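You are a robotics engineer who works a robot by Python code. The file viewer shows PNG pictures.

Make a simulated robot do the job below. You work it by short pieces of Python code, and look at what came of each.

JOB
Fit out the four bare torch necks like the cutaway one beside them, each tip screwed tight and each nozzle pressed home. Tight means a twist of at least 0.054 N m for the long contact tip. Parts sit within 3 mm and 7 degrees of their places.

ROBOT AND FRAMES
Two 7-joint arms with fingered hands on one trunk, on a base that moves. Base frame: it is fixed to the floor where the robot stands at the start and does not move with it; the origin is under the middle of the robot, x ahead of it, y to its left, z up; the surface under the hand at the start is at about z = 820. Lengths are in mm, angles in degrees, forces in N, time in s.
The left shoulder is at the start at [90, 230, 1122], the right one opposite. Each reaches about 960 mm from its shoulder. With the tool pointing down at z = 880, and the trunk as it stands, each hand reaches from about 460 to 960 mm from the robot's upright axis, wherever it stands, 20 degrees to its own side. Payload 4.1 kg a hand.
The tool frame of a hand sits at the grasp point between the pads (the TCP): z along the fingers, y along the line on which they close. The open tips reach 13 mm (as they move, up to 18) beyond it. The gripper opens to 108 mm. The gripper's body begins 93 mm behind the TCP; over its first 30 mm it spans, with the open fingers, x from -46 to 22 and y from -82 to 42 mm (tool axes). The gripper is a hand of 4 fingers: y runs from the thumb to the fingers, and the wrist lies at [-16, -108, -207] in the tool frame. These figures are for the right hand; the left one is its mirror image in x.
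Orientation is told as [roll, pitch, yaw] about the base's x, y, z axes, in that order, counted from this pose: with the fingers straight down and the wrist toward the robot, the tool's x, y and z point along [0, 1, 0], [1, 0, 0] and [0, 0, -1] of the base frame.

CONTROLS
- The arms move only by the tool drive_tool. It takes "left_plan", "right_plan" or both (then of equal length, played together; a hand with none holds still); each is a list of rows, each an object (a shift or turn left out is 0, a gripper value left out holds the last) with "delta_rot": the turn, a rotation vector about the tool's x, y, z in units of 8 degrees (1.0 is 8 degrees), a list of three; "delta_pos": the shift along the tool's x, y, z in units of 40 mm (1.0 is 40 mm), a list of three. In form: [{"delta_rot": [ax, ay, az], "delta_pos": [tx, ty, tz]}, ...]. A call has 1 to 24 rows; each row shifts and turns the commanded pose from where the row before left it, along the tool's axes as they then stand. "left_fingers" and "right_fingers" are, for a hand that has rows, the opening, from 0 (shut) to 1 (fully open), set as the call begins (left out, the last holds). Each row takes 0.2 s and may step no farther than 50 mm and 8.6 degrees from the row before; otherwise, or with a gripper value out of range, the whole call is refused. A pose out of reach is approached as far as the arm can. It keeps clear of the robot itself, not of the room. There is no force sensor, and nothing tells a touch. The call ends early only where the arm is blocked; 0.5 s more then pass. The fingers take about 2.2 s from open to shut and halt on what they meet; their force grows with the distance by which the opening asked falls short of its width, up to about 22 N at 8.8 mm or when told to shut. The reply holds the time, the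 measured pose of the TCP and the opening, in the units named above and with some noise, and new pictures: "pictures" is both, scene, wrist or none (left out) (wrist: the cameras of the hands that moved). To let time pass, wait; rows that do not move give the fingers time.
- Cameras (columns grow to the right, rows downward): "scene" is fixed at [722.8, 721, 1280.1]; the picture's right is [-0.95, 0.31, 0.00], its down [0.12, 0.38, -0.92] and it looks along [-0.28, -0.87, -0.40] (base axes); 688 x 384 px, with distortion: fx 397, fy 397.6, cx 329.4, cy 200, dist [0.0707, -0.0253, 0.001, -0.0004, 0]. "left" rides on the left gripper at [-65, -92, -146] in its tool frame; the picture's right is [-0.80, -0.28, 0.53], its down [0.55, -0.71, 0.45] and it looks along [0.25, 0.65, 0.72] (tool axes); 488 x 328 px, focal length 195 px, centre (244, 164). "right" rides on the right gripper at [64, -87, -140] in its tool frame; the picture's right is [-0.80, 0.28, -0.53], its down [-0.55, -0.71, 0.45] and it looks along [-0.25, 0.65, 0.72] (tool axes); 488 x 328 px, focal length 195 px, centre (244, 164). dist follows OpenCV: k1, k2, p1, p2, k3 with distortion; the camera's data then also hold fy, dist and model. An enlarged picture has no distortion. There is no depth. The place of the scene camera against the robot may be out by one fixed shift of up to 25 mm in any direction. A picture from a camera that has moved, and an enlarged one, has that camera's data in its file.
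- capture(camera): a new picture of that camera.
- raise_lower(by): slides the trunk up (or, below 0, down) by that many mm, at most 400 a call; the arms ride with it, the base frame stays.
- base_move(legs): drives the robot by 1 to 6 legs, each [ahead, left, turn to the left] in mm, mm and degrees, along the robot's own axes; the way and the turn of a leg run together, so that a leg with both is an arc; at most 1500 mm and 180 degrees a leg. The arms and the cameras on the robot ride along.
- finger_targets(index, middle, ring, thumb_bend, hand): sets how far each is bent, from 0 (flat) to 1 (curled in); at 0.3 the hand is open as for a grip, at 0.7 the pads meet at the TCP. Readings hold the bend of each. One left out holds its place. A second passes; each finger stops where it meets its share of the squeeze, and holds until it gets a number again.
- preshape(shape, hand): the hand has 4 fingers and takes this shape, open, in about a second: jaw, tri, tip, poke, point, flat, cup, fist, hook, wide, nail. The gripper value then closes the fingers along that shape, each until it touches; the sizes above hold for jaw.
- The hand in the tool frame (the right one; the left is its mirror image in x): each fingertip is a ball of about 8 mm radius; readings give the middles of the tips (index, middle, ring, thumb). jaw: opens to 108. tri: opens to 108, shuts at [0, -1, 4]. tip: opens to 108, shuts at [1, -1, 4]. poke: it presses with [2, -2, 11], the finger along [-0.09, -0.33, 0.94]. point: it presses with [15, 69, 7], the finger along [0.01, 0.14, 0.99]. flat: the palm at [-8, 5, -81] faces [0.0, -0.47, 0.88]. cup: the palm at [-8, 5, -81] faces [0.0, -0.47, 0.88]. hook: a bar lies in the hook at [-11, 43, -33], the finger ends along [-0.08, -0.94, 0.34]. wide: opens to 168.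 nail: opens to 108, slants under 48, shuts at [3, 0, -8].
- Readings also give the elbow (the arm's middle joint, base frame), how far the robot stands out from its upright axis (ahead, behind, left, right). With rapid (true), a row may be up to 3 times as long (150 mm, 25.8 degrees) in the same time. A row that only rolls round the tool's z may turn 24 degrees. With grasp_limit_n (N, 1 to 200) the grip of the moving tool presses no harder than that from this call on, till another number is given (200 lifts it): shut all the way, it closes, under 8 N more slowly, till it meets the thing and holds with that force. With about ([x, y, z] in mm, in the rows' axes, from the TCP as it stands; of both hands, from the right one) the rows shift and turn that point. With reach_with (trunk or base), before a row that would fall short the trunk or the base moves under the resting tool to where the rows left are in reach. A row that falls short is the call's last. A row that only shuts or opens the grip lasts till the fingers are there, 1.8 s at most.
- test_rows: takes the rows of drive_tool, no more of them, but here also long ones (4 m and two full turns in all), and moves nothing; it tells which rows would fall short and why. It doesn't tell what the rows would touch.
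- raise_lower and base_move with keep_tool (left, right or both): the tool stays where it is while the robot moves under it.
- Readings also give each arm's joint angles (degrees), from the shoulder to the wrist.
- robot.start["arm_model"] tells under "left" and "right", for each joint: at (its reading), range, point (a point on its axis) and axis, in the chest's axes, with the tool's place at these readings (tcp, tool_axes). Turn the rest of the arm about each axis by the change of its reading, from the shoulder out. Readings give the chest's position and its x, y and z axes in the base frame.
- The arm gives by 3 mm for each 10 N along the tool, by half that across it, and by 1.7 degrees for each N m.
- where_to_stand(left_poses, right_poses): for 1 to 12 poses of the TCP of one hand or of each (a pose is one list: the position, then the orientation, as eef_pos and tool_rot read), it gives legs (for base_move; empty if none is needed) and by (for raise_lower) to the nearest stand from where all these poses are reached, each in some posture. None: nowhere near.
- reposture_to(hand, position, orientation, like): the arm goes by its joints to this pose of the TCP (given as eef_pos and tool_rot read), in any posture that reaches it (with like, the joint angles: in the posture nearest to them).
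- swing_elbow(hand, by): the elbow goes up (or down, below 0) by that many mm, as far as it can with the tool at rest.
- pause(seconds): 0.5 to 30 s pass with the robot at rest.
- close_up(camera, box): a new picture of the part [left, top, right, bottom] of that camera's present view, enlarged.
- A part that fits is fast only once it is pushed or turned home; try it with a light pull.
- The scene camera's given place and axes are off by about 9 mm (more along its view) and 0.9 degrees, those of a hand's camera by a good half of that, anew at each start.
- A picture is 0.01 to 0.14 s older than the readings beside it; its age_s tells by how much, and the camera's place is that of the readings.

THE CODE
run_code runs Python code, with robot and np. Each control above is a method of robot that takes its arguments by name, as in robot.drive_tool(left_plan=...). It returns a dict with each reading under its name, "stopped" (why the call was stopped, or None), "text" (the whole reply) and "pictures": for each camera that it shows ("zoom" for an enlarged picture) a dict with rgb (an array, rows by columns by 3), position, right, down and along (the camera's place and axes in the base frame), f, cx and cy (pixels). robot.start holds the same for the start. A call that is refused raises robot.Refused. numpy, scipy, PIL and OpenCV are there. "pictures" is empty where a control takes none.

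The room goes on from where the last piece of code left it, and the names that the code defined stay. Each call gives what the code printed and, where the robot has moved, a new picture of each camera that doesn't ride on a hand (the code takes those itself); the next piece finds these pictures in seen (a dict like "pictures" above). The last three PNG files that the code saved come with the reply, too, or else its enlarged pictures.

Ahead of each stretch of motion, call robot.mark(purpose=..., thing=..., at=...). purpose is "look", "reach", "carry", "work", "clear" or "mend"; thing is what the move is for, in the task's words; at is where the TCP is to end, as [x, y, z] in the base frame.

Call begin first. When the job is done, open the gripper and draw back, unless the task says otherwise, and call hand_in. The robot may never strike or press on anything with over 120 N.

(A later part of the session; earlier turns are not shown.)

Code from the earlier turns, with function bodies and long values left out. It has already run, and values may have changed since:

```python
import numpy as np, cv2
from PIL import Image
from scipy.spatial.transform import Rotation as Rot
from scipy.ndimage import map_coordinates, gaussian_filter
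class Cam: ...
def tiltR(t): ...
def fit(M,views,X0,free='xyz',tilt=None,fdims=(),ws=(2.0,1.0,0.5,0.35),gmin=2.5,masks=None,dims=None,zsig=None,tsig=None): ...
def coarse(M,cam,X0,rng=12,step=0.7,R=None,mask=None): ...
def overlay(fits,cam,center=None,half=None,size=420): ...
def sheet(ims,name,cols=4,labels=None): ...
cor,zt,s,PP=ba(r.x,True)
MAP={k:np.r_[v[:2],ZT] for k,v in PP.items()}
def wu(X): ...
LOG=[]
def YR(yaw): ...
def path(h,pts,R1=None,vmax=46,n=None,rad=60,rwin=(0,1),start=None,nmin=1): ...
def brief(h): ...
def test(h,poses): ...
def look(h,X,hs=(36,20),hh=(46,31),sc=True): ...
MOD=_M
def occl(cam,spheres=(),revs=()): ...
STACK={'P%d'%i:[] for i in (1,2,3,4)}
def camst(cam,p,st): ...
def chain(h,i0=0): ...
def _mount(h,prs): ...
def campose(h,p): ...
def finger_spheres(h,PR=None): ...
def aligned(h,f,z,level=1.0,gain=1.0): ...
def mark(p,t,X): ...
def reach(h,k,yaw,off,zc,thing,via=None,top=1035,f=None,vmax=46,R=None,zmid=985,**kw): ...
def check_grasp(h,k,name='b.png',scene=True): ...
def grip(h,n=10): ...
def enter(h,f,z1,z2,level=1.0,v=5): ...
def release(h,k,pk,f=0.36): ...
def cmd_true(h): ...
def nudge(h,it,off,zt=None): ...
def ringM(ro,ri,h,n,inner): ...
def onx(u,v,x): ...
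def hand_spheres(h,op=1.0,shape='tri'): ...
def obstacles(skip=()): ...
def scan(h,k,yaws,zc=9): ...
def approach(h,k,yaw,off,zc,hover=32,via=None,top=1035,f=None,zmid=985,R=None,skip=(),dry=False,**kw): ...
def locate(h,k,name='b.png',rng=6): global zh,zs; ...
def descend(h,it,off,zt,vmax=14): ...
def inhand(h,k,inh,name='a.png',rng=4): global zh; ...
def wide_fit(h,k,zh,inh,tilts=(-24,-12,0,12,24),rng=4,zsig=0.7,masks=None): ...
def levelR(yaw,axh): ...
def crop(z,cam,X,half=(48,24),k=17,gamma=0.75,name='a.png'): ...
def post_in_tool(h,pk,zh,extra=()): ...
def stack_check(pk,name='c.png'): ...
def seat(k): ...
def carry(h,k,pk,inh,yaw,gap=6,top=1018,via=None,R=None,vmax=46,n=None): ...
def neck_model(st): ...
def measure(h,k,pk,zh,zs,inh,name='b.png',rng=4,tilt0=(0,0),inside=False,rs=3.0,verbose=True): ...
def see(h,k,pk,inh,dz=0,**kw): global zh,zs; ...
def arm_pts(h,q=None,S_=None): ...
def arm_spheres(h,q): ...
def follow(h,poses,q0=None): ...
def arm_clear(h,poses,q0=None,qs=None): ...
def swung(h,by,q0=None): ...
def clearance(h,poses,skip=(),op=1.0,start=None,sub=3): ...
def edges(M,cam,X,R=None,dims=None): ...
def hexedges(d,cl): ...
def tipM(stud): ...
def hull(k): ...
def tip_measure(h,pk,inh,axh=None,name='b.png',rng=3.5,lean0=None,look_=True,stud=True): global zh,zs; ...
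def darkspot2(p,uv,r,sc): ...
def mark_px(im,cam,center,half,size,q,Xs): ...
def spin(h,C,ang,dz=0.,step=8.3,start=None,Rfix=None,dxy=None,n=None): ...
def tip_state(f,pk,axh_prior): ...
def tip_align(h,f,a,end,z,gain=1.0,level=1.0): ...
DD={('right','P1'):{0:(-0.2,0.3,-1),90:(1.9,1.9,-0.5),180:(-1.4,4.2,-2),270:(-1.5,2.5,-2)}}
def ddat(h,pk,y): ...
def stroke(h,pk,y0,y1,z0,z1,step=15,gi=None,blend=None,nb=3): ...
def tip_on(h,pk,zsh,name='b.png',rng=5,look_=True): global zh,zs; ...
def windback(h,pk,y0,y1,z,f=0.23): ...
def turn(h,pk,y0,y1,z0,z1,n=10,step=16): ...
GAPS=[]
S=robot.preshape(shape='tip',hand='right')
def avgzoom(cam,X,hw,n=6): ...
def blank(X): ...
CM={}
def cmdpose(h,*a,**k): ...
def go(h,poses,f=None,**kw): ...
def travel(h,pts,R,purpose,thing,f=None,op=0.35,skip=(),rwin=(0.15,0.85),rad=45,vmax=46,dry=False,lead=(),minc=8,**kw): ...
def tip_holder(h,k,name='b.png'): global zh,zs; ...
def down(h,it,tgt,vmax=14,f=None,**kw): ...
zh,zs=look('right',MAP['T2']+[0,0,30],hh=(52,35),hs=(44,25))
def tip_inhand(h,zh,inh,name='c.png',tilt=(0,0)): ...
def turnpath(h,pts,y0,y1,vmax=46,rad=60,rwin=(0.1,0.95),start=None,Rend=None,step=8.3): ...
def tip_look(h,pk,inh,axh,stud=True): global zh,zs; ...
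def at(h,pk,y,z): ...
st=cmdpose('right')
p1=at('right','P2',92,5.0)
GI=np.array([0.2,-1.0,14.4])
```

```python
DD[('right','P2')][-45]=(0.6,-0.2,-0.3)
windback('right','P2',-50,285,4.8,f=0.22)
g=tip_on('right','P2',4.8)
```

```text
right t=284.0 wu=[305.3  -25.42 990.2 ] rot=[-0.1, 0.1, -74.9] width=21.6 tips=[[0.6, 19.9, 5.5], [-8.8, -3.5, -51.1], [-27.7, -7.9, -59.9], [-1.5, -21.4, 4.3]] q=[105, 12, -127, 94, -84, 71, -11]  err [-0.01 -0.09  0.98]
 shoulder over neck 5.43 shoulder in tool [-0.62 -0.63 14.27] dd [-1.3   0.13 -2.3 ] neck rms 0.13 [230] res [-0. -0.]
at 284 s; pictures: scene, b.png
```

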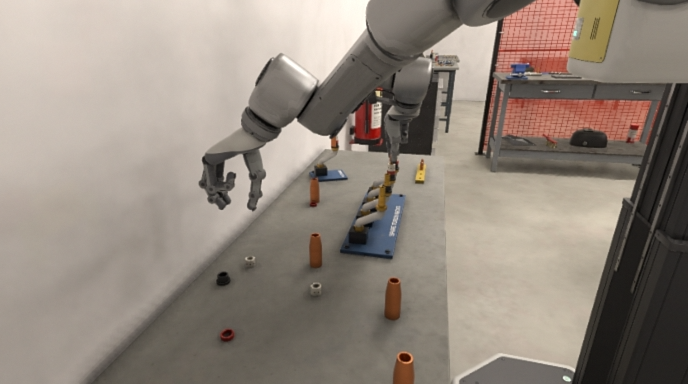

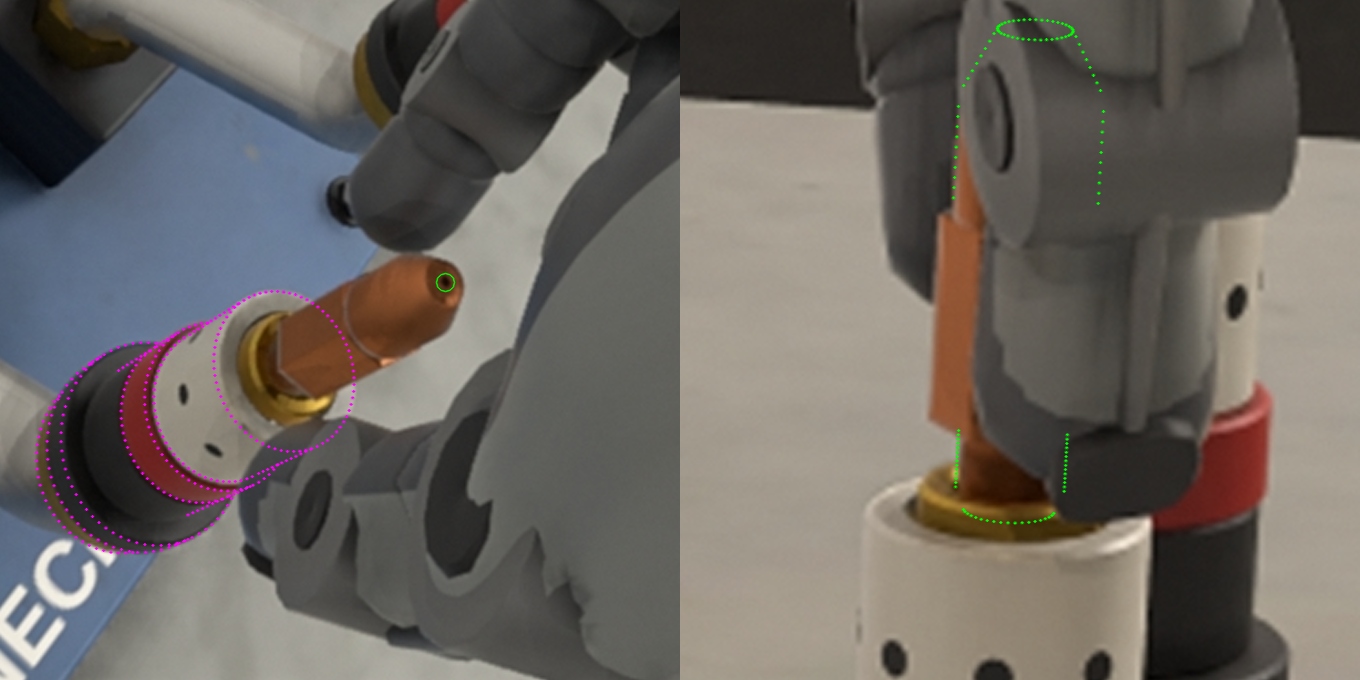

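```python
DD[('right','P2')][280]=(-1.2,0.2,-1.8)
turn('right','P2',285,-45,4.8,3.7,n=8,step=16.6)
g=tip_on('right','P2',3.7)
```

```text
right t=289.9 wu=[306.62 -26.95 988.3 ] rot=[-0.2, 0.0, -45.2] width=6.8 tips=[[2.2, 10.3, 4.1], [-9.3, -2.7, -62.9], [-26.9, -4.0, -70.6], [-0.3, -12.1, 3.1]] q=[78, 29, -107, 126, 52, -102, 165]  err [-0.39 -0.89 -1.32]
 shoulder over neck 3.95 shoulder in tool [ 0.93 -1.68 13.89] dd [ 0.63  0.79 -0.04] neck rms 0.13 [257] res [-0.09 -0.16]
at 290 s; pictures: scene, b.png
```

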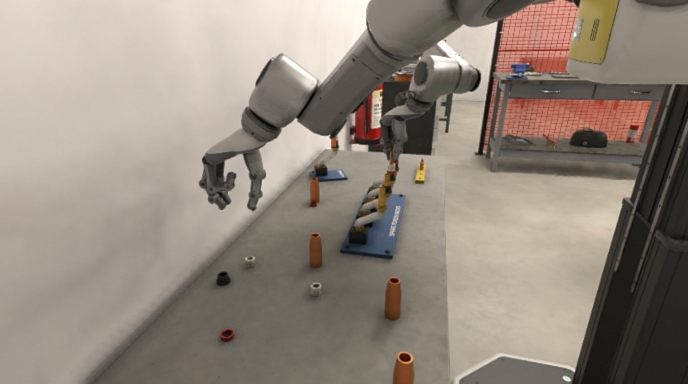

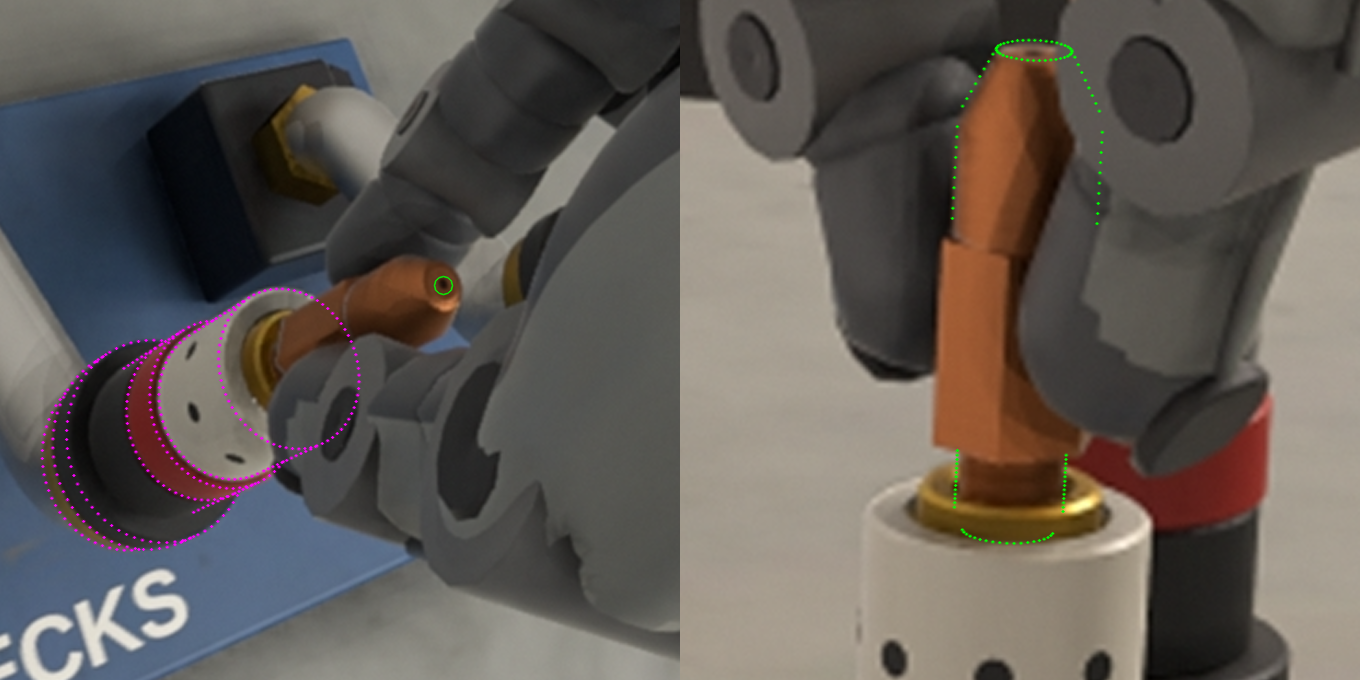

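```python
windback('right','P2',-45,285,3.7,f=0.22)
turn('right','P2',285,-45,3.7,2.6,n=8,step=16.6)
g=tip_on('right','P2',2.6,name='a.png')
if abs(g['sh'][0])<3 and g['z']<3.4 and not S['stopped']:
    windback('right','P2',-45,285,2.6,f=0.22)
    turn('right','P2',285,-45,2.6,1.5,n=8,step=16.6)
    g=tip_on('right','P2',1.5)
```

```text
right t=295.0 wu=[304.92 -25.19 990.9 ] rot=[-0.1, 0.1, -74.9] width=22.0 tips=[[1.8, 19.7, 5.5], [-9.9, -4.3, -50.8], [-26.7, -7.4, -59.7], [-1.0, -20.3, 2.8]] q=[105, 13, -126, 94, -85, 72, -11]  err [0.21 0.64 2.78]
right t=301.1 wu=[306.74 -25.82 988.9 ] rot=[-0.2, 0.2, -44.8] width=6.4 tips=[[0.7, 8.5, 5.3], [-9.3, -2.2, -64.5], [-27.3, -5.2, -70.6], [-0.4, -12.3, 2.5]] q=[77, 30, -105, 126, 51, -104, 164]  err [-0.28  0.25  0.38]
 shoulder over neck 3.02 shoulder in tool [ 0.38 -1.72 15.28] dd [ 0.21  0.44 -1.6 ] neck rms 0.13 [272] res [-0.06 -0.11]
right t=306.1 wu=[303.4  -27.09 986.7 ] rot=[-0.2, 0.3, -74.7] width=25.6 tips=[[0.4, 19.4, 4.4], [-8.8, -3.6, -50.4], [-26.6, -8.3, -60.3], [-1.6, -20.3, 3.3]] q=[104, 13, -126, 94, -85, 72, -11]  err [-1.31 -1.26 -0.32]
right t=311.8 wu=[306.58 -26.51 988.6 ] rot=[0.0, 0.0, -44.6] width=3.9 tips=[[1.0, 9.1, 5.3], [-9.0, -1.1, -63.9], [-26.7, -5.3, -71.0], [-0.4, -13.3, 2.7]] q=[77, 30, -106, 126, 50, -103, 164]  err [-0.43 -0.44  1.18]
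 shoulder over neck 1.93 shoulder in tool [ 0.53 -2.28 15.88] dd [-0.07  0.94 -2.21] neck rms 0.13 [259] res [-0.04 -0.07]
at 312 s; pictures: scene, a.png, b.png
```

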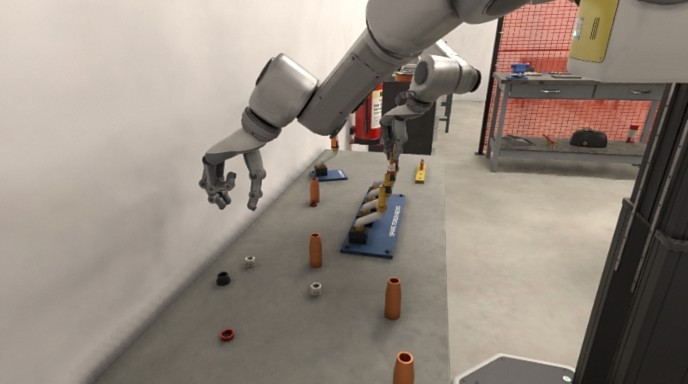

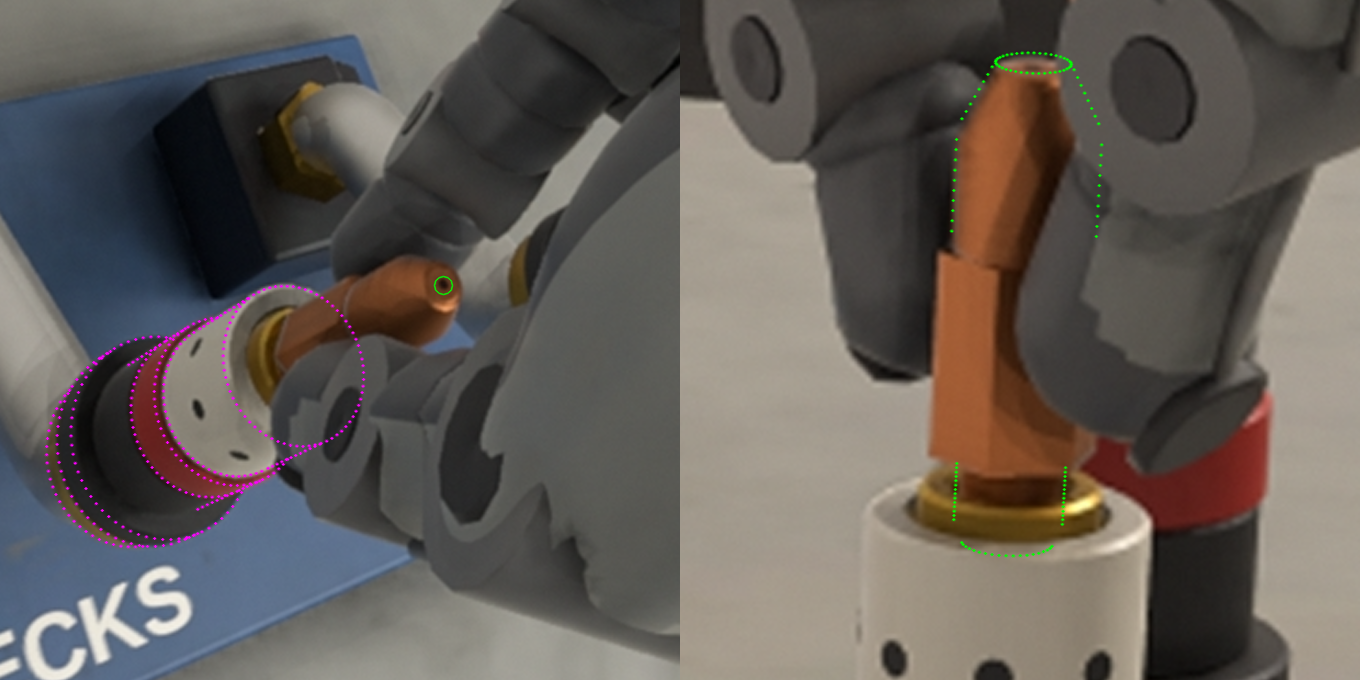

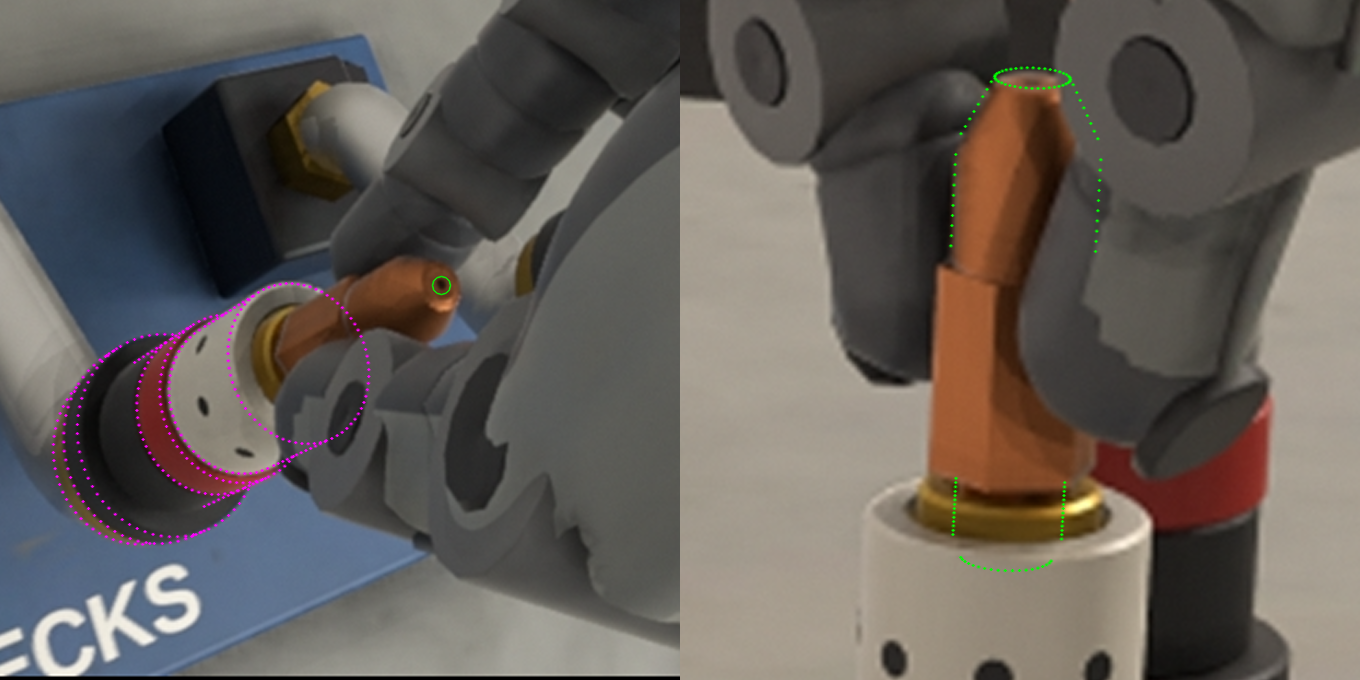

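```python
GI=np.array([0.4,-1.3,13.6])
windback('right','P2',-45,292,1.6,f=0.22)
turn('right','P2',292,-48,1.6,0.6,n=14,step=17)
g=tip_on('right','P2',0.6)
```

```text
right t=316.9 wu=[303.64 -27.65 986.7 ] rot=[-0.4, 0.1, -67.6] width=23.5 tips=[[0.7, 19.7, 5.0], [-8.8, -4.1, -50.9], [-26.7, -8.3, -59.9], [-1.0, -20.7, 2.8]] q=[103, 14, -125, 96, -91, 72, -13]  err [-1.13 -1.48  1.48]
right t=322.9 wu=[305.43 -30.31 986.3 ] rot=[-0.1, 0.0, -47.4] width=9.8 tips=[[2.4, 8.0, 5.1], [-8.9, -1.9, -63.2], [-27.1, -3.3, -70.3], [0.1, -13.4, 2.0]] q=[77, 29, -105, 125, 52, -104, 166]  err [-1.59 -3.86  0.58]
 shoulder over neck 0.72 shoulder in tool [ 2.69 -2.89 15.12] dd [ 1.23  2.51 -1.94] neck rms 0.12 [259] res [-0.04 -0.06]
at 323 s; pictures: scene, b.png
```

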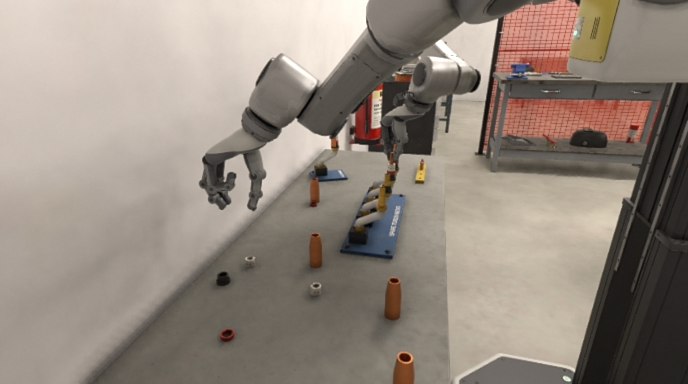

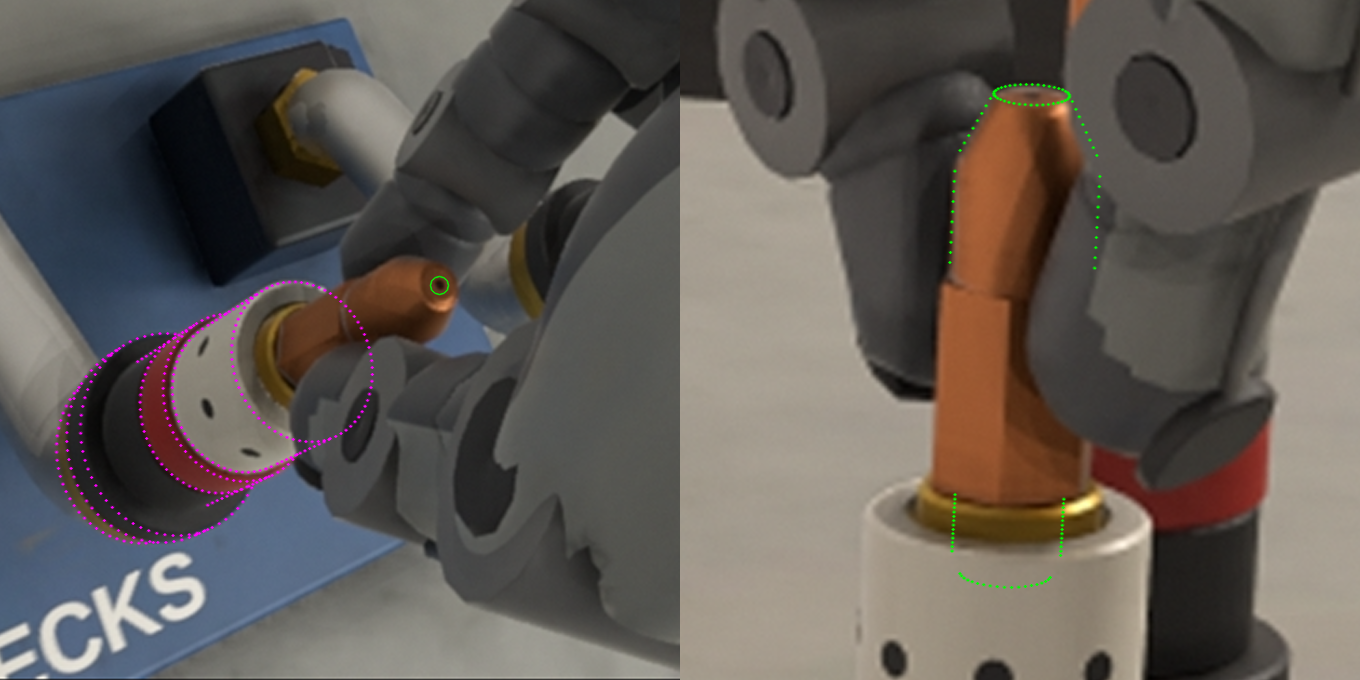

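```python
def resync(h,verbose=True):
    r=cmd_true(h);st=cmdpose(h)
    if verbose: print(' true command - mine',wu(r[0]-st[0]),np.degrees(Rot.from_matrix(r[1]@st[1].T).as_rotvec()))
    CM[h]=(len(LOG),(r[0],r[1]))
resync('right')
windback('right','P2',-48,62,0.6,f=0.22)
g=tip_on('right','P2',0.6);GAPS.append(g);resync('right')
```

```text
true command - mine [ 0.07 -1.    2.  ] [-0.11 -0.15  0.22]
right t=325.7 wu=[306.67 -25.15 985.2 ] rot=[-0.1, 0.1, 62.2] width=24.4 tips=[[0.8, 18.6, 4.2], [-8.7, -5.7, -50.3], [-26.8, -8.5, -60.2], [-0.9, -20.4, 2.6]] q=[86, 49, -128, 119, -6, -22, 95]  err [-0.76 -1.28 -1.27]
 shoulder over neck 0.45 shoulder in tool [-0.01 -1.45 13.67] dd [ 0.91 -0.13  0.54] neck rms 0.15 [226] res [-0.15 -0.28]
 true command - mine [ 0.48  0.44 -0.47] [0.2  0.1  0.04]
at 326 s; pictures: scene, b.png
```

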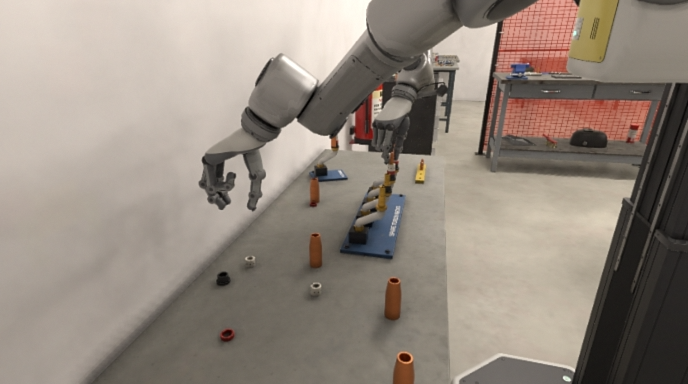

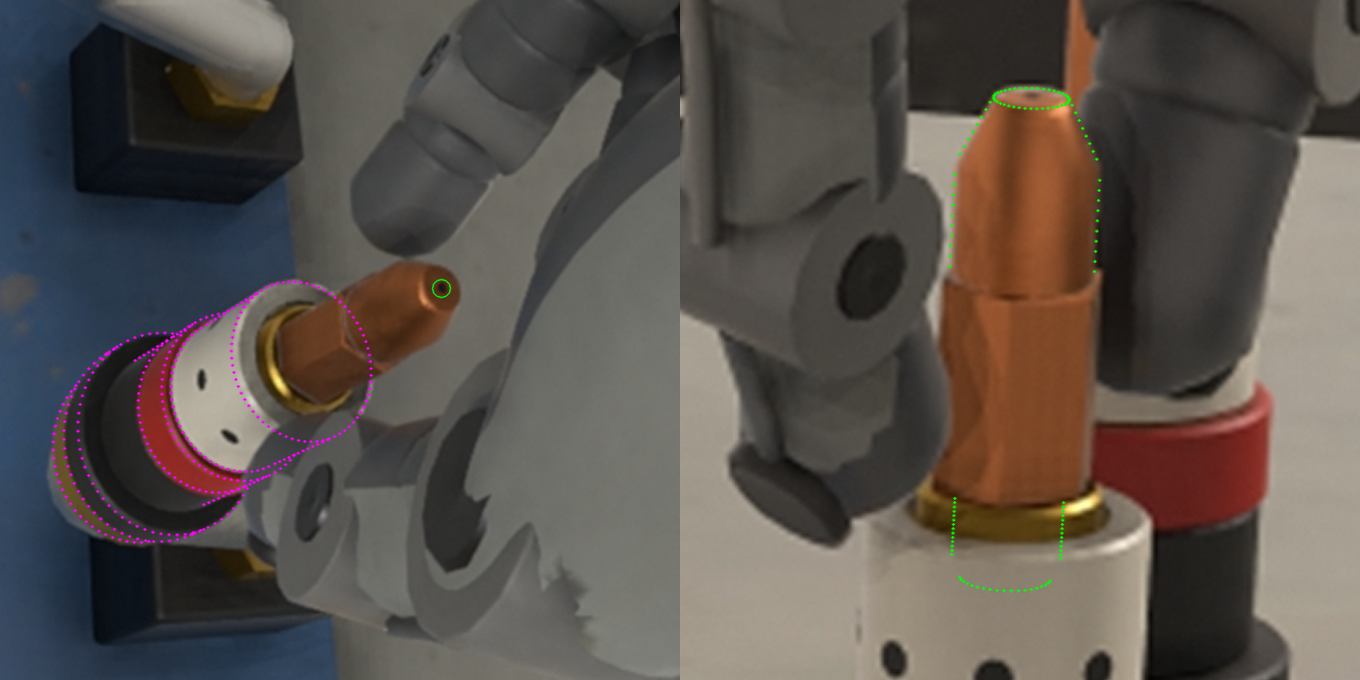

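```python
DD[('right','P2')][62]=(0.9,-0.1,0.4)
turn('right','P2',62,5,0.6,0.5,n=200,step=8)
g=tip_on('right','P2',0.6);GAPS.append(g)
def yaw_read(h,n=6):
    v=[robot.capture(camera=h) for i in range(n)]
    return [round((q[h+'_tool_rot'][2]+32.2+180)%360-180,2) if h+'_tool_rot' in q else None for q in v]
print(yaw_read('right',5));resync('right')
```

```text
right t=329.0 wu=[308.29 -28.86 984.5 ] rot=[-0.2, 0.0, 5.2] width=3.9 tips=[[1.0, 9.0, 4.2], [-9.3, -2.3, -63.5], [-27.8, -4.3, -70.5], [0.1, -11.2, 3.7]] q=[79, 41, -120, 130, 16, -76, 128]  err [ 1.05 -3.09 -1.17]
 shoulder over neck 1.23 shoulder in tool [ 2.63 -1.03 14.22] dd [ 0.15  1.78 -1.6 ] neck rms 0.17 [237] res [-0.09 -0.16]
[None, None, None, None, None]
 true command - mine [-0.33 -0.11  0.27] [-0.11 -0.   -0.03]
at 329 s; pictures: scene, b.png
```

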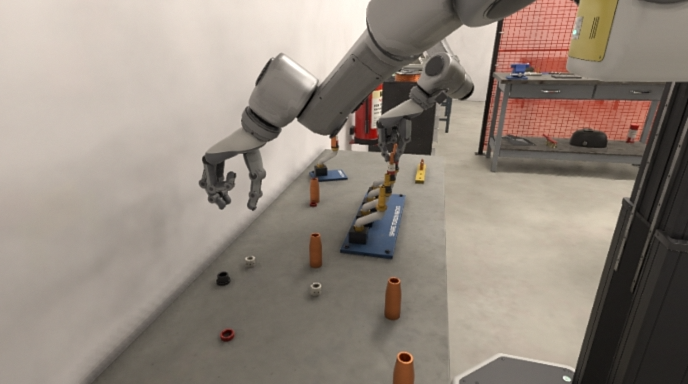

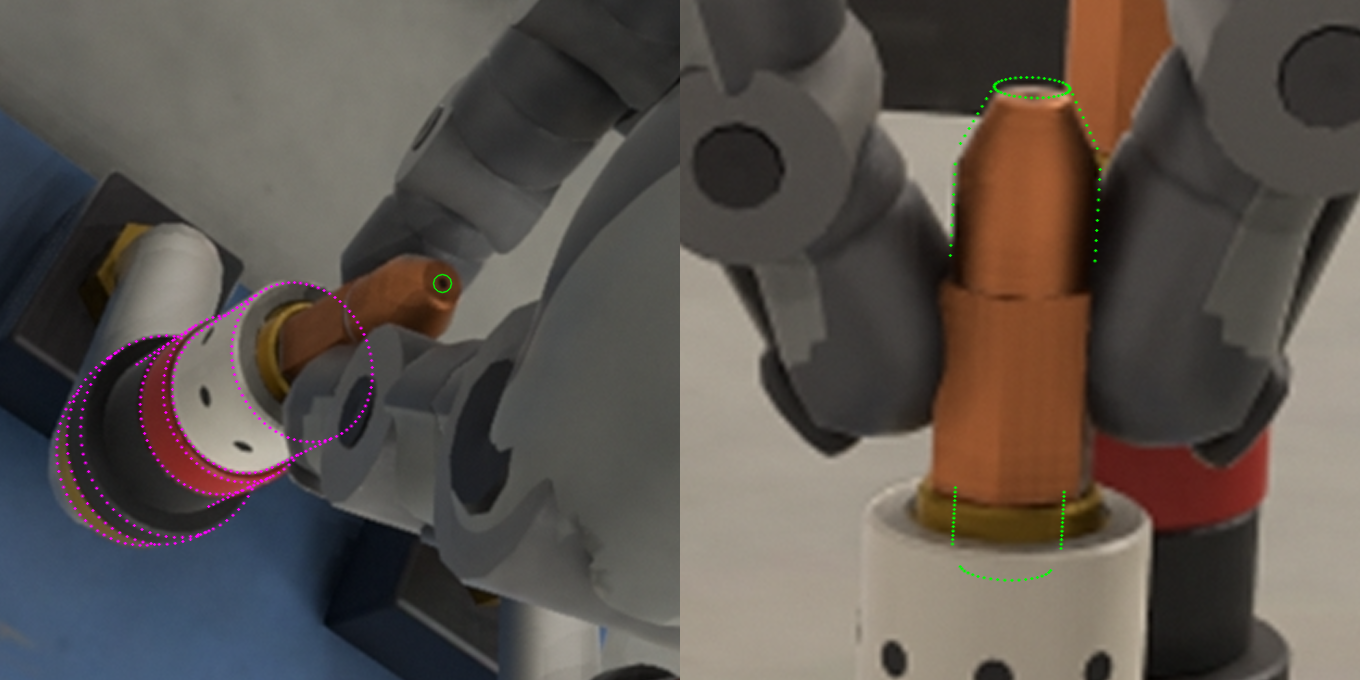

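```python
def rect(zs,pk,k=20,w=(-9,9),z=(-4,32)):
    cs=Cam(zs,cor['scene']);v=MAP[pk]-cs.o;sr=np.cross(v,[0,0,1.]);sr/=np.linalg.norm(sr)
    ww=np.arange(w[0],w[1],1/k);zz=np.arange(z[1],z[0],-1/k);W,Z=np.meshgrid(ww,zz)
    X=MAP[pk]+W.reshape(-1,1)*sr+Z.reshape(-1,1)*np.array([0,0,1.]);uv=cs.proj(X)
    im=np.asarray(zs['rgb']).astype(float)
    return np.stack([map_coordinates(im[...,c],[uv[:,1]-0.5,uv[:,0]-0.5],order=3,mode='nearest').reshape(W.shape) for c in range(3)],-1).clip(0,255).astype(np.uint8)
def levels(im,k=20,z1=32):
    g=gaussian_filter(im.astype(float),(2,0,0));mid=im.shape[1]//2;out=[]
    red=(g[...,0]-g[...,2])[:,mid-20:mid+20].mean(1);lum=g[...,0][:,mid-40:mid+40].mean(1);yel=(g[...,1]/(g[...,0]+1))[:,mid-40:mid+40].mean(1)
    for sig,lo,hi in ((lum,27.8,31.5),(-lum,12.5,17),(yel,-2.2,1.5)):
        d=np.gradient(sig);a,b=int((z1-hi)*k),int((z1-lo)*k);i=a+np.argmax(d[a:b]);w=np.clip(d[i-8:i+9]-0.5*d[i],0,None)
        out.append(round(z1-(w*np.arange(i-8,i+9)).sum()/w.sum()/k,2))
    return out
ims=[rect(q['zs'],'P2') for q in GAPS[-2:]]+[rect(q['zs'],'P1') for q in GAPS[-5:-2]]
print([levels(i) for i in ims])
Image.fromarray(np.hstack(ims)).save('a.png')
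```

```text
[[np.float64(29.38), np.float64(14.36), np.float64(-1.38)], [np.float64(29.37), np.float64(14.31), np.float64(-1.37)], [np.float64(29.3), np.float64(14.63), np.float64(-1.26)], [np.float64(29.29), np.float64(13.59), np.float64(-1.32)], [np.float64(29.3), np.float64(14.63), np.float64(-1.28)]]
at 329 s; pictures: a.png
```

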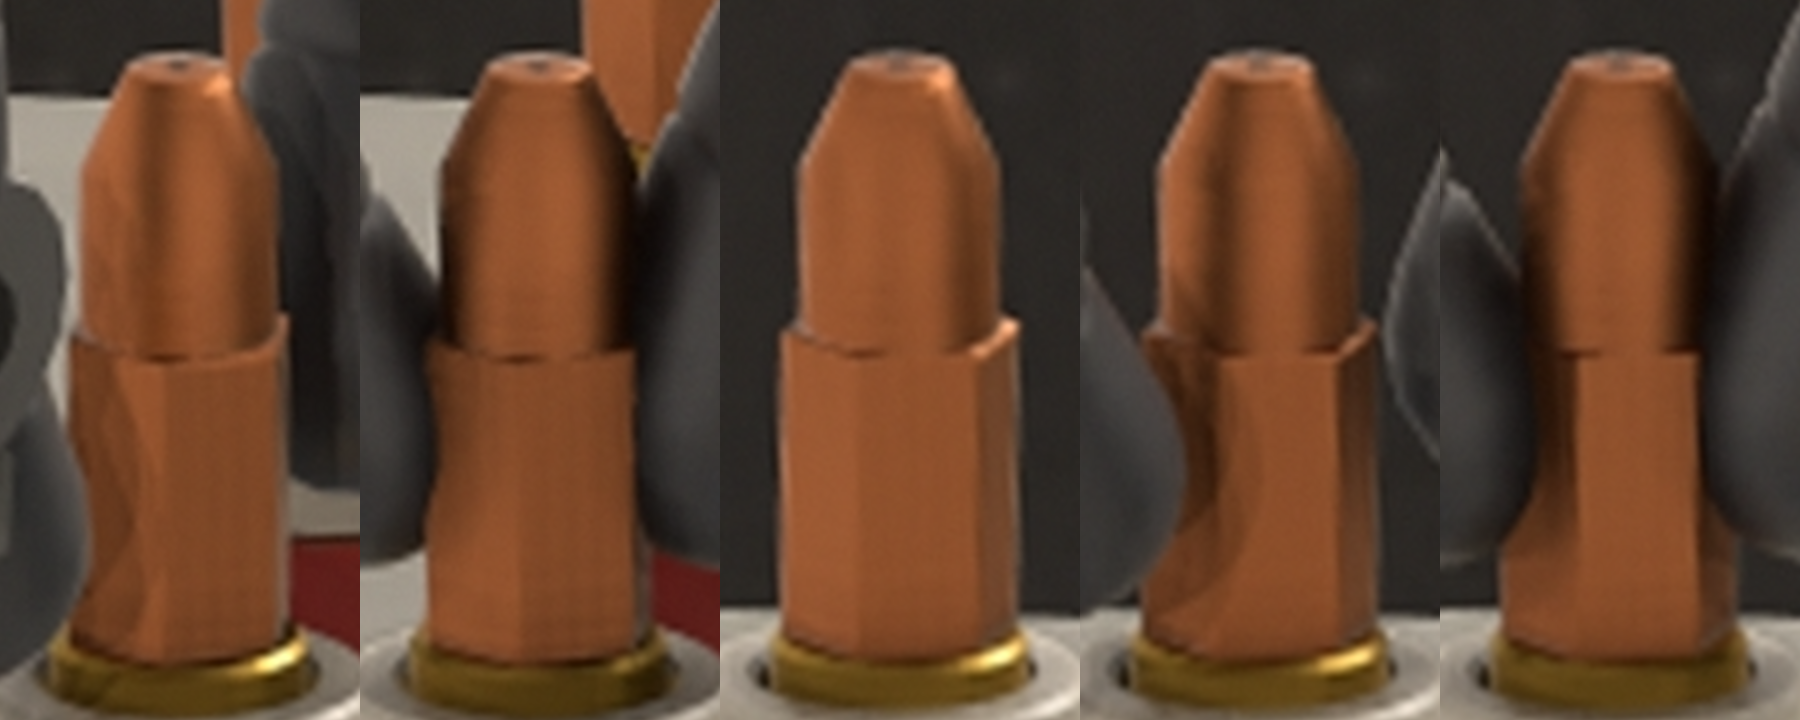

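```python
STACK['P2'].append('T') if 'T' not in STACK['P2'] else None
NI=np.array([0.0,0.5,41.0])   # foot of the nozzle in the tool frame
st=cmdpose('right')
for y in (0,20,40,60,75,90):
    Rg=YR(y);gp=MAP['N1']-Rg@NI;hv=gp+[0,0,62]
    pts=[st[0]+[0,0,55],np.r_[hv[:2],1030],hv]
    pp=[st]+path('right',pts,Rg,rad=50,rwin=(0.15,0.85),start=st)+path('right',[gp],Rg,start=(hv,Rg))
    print(y,len(pp),test('right',pp)[:22],clearance('right',pp,op=0.45,start=st,skip=('N1','P2'))[:4],clearance('right',[(hv,Rg)],op=1.0)[:2])
print(MOD['N']['dims'],MOD['N']['prof'](MOD['N']['dims']))
```

```text
0 14 every row is in reach
 [('arm:P1', (23.7, 0)), ('R1', (26.7, 0)), ('P1', (47.7, 31)), ('P2n', (55.0, 34))] [('N1', (21.4, 0)), ('wall', (59.0, 19))]
20 14 every row is in reach
 [('R1', (23.3, 0)), ('arm:P1', (38.9, 0)), ('P1', (47.7, 31)), ('P2n', (55.0, 34))] [('N1', (21.4, 0)), ('wall', (58.8, 19))]
40 14 every row is in reach
 [('R1', (21.3, 0)), ('P1', (47.7, 31)), ('P2n', (55.0, 34)), ('P3', (64.2, 0))] [('N1', (21.4, 0)), ('wall', (64.9, 19))]
60 16 every row is in reach
 [('R1', (21.0, 0)), ('P1', (47.7, 31)), ('P2n', (55.0, 34)), ('P3', (64.2, 0))] [('N1', (21.4, 0)), ('wall', (66.1, 45))]
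75 18 every row is in reach
 [('R1', (21.0, 0)), ('P1', (47.7, 31)), ('arm:cut', (49.1, 0)), ('P2n', (55.0, 34))] [('N1', (21.4, 0)), ('wall', (66.7, 45))]
90 21 every row is in reach
 [('R1', (21.0, 0)), ('arm:cut', (25.0, 0)), ('P1', (47.7, 31)), ('P2n', (55.0, 34))] [('N1', (21.4, 0)), ('wall', (62.0, 56))]
{'ro': 13.92, 'rt': 10.0, 'ri': 7.9, 'hc': 45.5, 'h': 72.0} [(10.3, 0), (13.92, 0), (13.92, 45.5), (10.0, 72.0), (7.9, 72.0), (10.3, 45.5)]
at 329 s; pictures: scene
```

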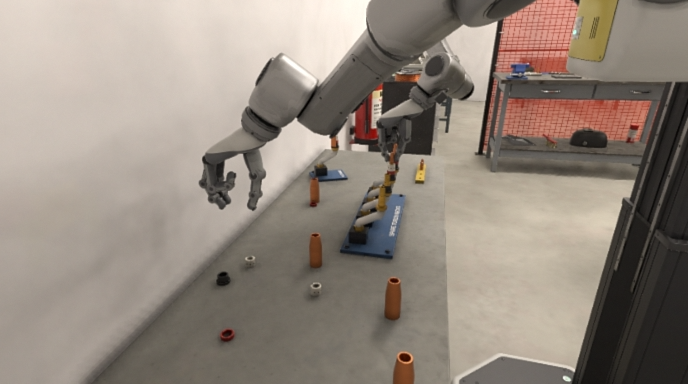

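```python
Rg=YR(55);gp=MAP['N1']-Rg@NI;hv=gp+[0,0,60]
st=cmdpose('right')
ok=travel('right',[st[0]+[0,0,55],np.r_[hv[:2],1030],hv],Rg,'reach','first nozzle',f=0.4,op=0.45,skip=('P2',),lead=[st],rad=50,grasp_limit_n=12)
def shape(h,s):
    global S
    st=cmdpose(h)
    S=robot.preshape(shape=s,hand=h);LOG.append(({},{},{k:v for k,v in S.items() if k!='pictures'}));CM[h]=(len(LOG),st);print(brief(h))
if ok:
    shape('right','tri')
    it=locate('right','N1')
```

```text
rows 13 clear [('N1', (17.1, 34)), ('P1', (47.7, 31)), ('P2n', (55.0, 34)), ('P3', (64.2, 0))] every row is in reach
right t=333.2 wu=[531.46 -70.78 921.7 ] rot=[-0.1, 0.2, 55.0] width=43.6 tips=[[0.4, 29.2, 4.3], [-9.8, -3.3, -51.4], [-26.6, -8.2, -59.8], [-2.3, -30.6, 3.1]] q=[81, 37, -127, 74, 28, 6, 72]  err [-0.23 -0.53 -0.58]
right t=334.1 wu=[531.24 -70.81 922.  ] rot=[-0.1, 0.1, 55.0] width=101.8 tips=[[8.4, 58.8, 3.9], [-10.0, 57.8, 3.7], [-26.6, -8.2, -59.8], [-6.9, -60.0, 2.3]] q=[81, 37, -127, 74, 28, 6, 72] 
part in tool [ -0.63   1.26 102.21] on plane [ -0.36   0.88 101.19] rms 0.1 [250] vs map [ 1.47  0.91 -1.02]
at 334 s; pictures: scene, b.png
```

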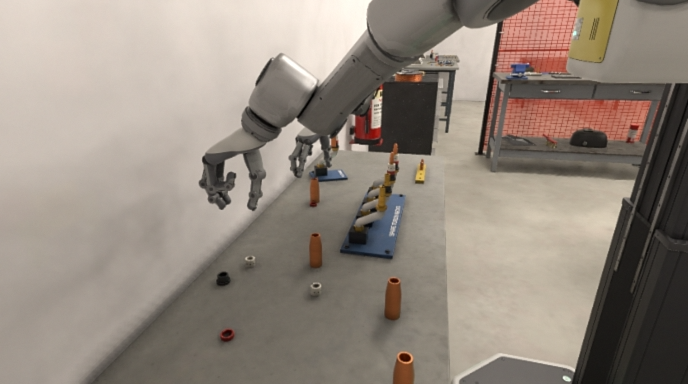

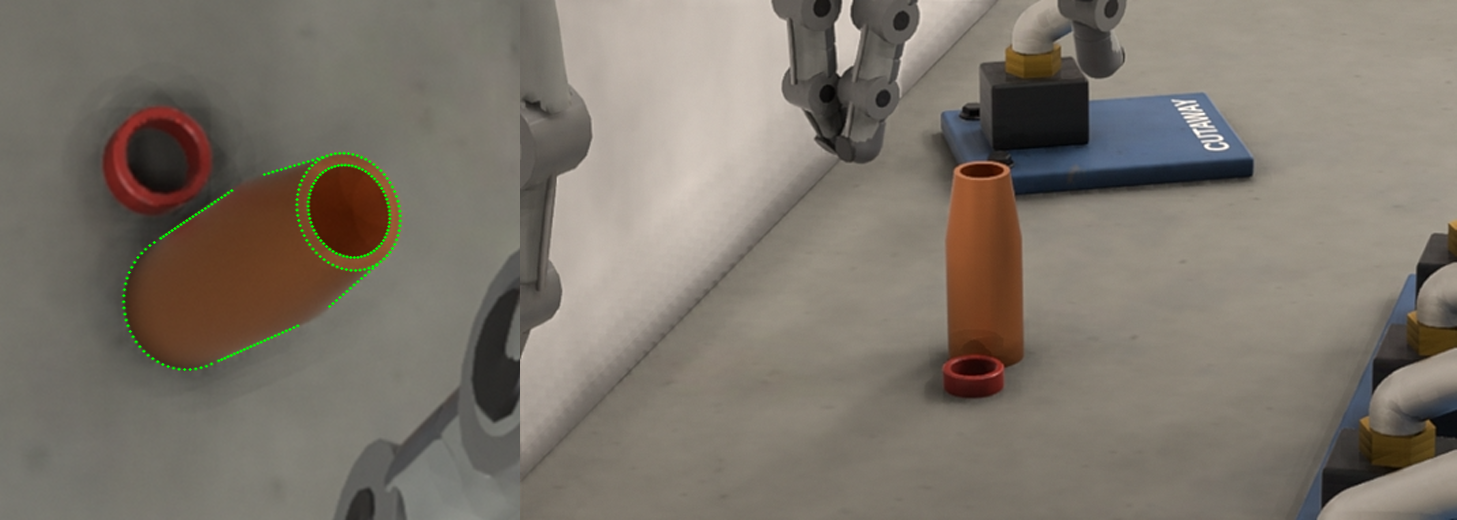

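```python
NI=np.array([0.0,-0.8,41.0])
mark('reach','first nozzle',MAP['N1']+[0,0,41])
down('right',(-0.5,1.1,101.7),NI,vmax=14,f=0.42)
it=locate('right','N1')
```

```text
right t=335.9 wu=[534.16 -68.5  859.7 ] rot=[-0.1, 0.1, 55.0] width=45.7 tips=[[8.6, 30.2, 4.8], [-9.4, 30.3, 3.5], [-26.6, -8.2, -59.8], [-2.8, -31.1, 3.0]] q=[73, 31, -126, 64, 29, 8, 69]  err [ 0.97  0.49 -1.88]
part in tool [-0.29 -2.3  39.61] on plane [-0.14 -2.49 39.19] rms 0.09 [175] vs map [ 0.47 -0.45 -0.42]
at 336 s; pictures: scene, b.png
```

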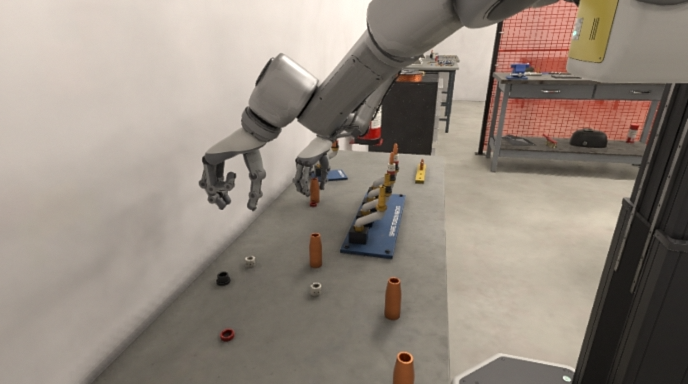

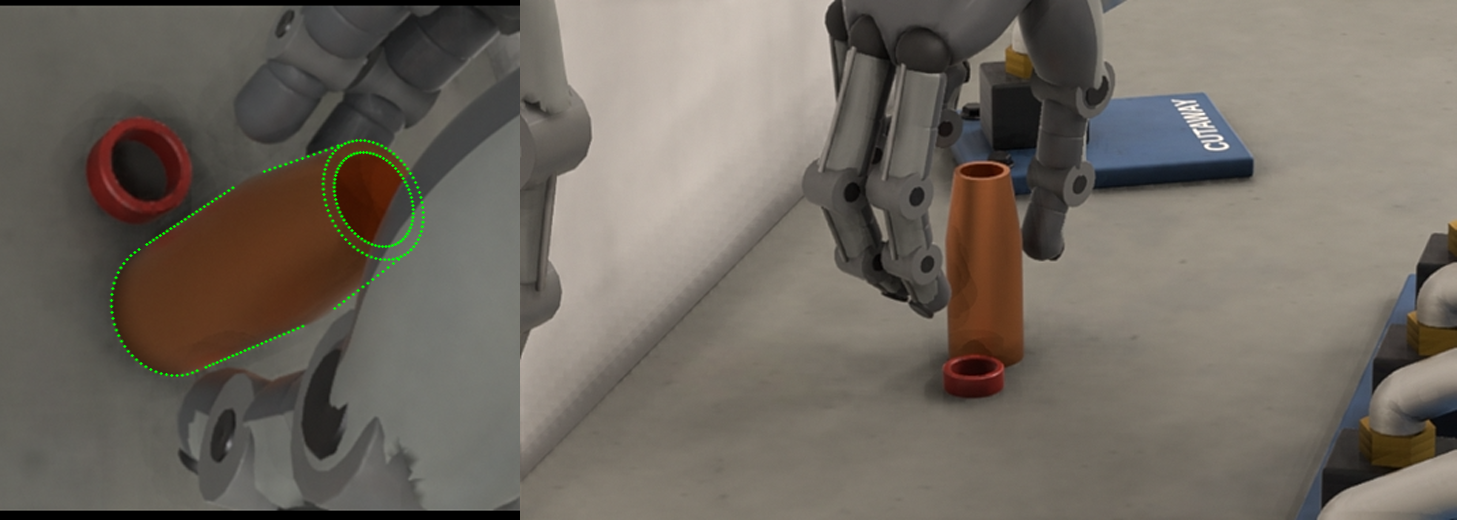

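```python
st=cmdpose('right')
mark('carry','first nozzle',st[0]+[0,0,30])
go('right',[st],f=0,grasp_limit_n=8)
go('right',path('right',[st[0]+[0,0,30]],st[1],vmax=10,start=st))
def noz_inhand(h,inh,name='b.png'):
    global zh,zs
    Pc,Rc=cmdpose(h);zh,zs=look(h,Pc+Rc@inh+[0,0,32],hh=(76,51),hs=(57,32))
    P,R=campose(h,zh);ch=Cam(zh,cor[h]);cs=Cam(zs,cor['scene']);sp=finger_spheres(h,(P,R));M=MOD['N'];X0=P+R@inh
    mh=occl(ch,sp);uv,s=coarse(M,ch,X0,rng=5,step=0.4,mask=mh);o,d=ch.ray(*uv)
    f1=fit(M,[ch],o+d*np.linalg.norm(X0-o),free='xyzt',ws=(2,1.2,0.8,0.5,0.35),masks=[mh],zsig=0.4,tsig=2.0,gmin=1.8)
    ms=occl(cs,sp);uv,s=coarse(M,cs,f1['X'],rng=4,step=0.3,mask=ms,R=tiltR(f1['tilt']));o,d=cs.ray(*uv)
    f2=fit(M,[cs],o+d*np.linalg.norm(f1['X']-o),free='xzt',ws=(1.5,1.0,0.7,0.5),masks=[ms],tilt=f1['tilt'],tsig=1,gmin=1.8)
    sheet([overlay([f1],ch,half=60,size=640),overlay([f2],cs,half=60,size=640)],name)
    a1=tiltR(f1['tilt'])[:,2];a2=tiltR(f2['tilt'])[:,2]
    print(' in hand',R.T@(f1['X']-P),'lean in hand',np.degrees((R.T@a1)[:2]),'lean (w,u)',np.degrees(wu(a1)[:2]),'scene',np.degrees(wu(a2)[:2]),f1['n'],f2['n'],round(f1['rms'],2),round(f2['rms'],2))
    return R.T@(f1['X']-P),R.T@a1
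inh,axh=noz_inhand('right',np.array([-0.2,-1.5,39.5]))
```

```text
right t=337.4 wu=[534.26 -68.66 860.  ] rot=[-0.1, 0.1, 55.0] width=19.1 tips=[[10.0, 14.3, 5.1], [-9.0, 14.2, 3.5], [-26.8, -8.1, -60.9], [-1.0, -22.9, 3.3]] q=[73, 31, -126, 64, 29, 8, 69]  err [ 1.08  0.32 -1.58]
right t=338.9 wu=[533.95 -69.1  891.6 ] rot=[-0.1, 0.1, 54.9] width=18.2 tips=[[10.3, 14.6, 5.4], [-9.0, 14.2, 3.5], [-29.2, -3.6, -71.3], [-1.3, -22.3, 3.8]] q=[77, 34, -126, 69, 28, 7, 70]  err [ 0.76 -0.12  0.02]
 in hand [-0.65 -3.16 40.61] lean in hand [0.88 0.16] lean (w,u) [-0.65  0.78] scene [-0.63  0.03] [157] [221] 0.07 0.22
at 339 s; pictures: scene, b.png
```

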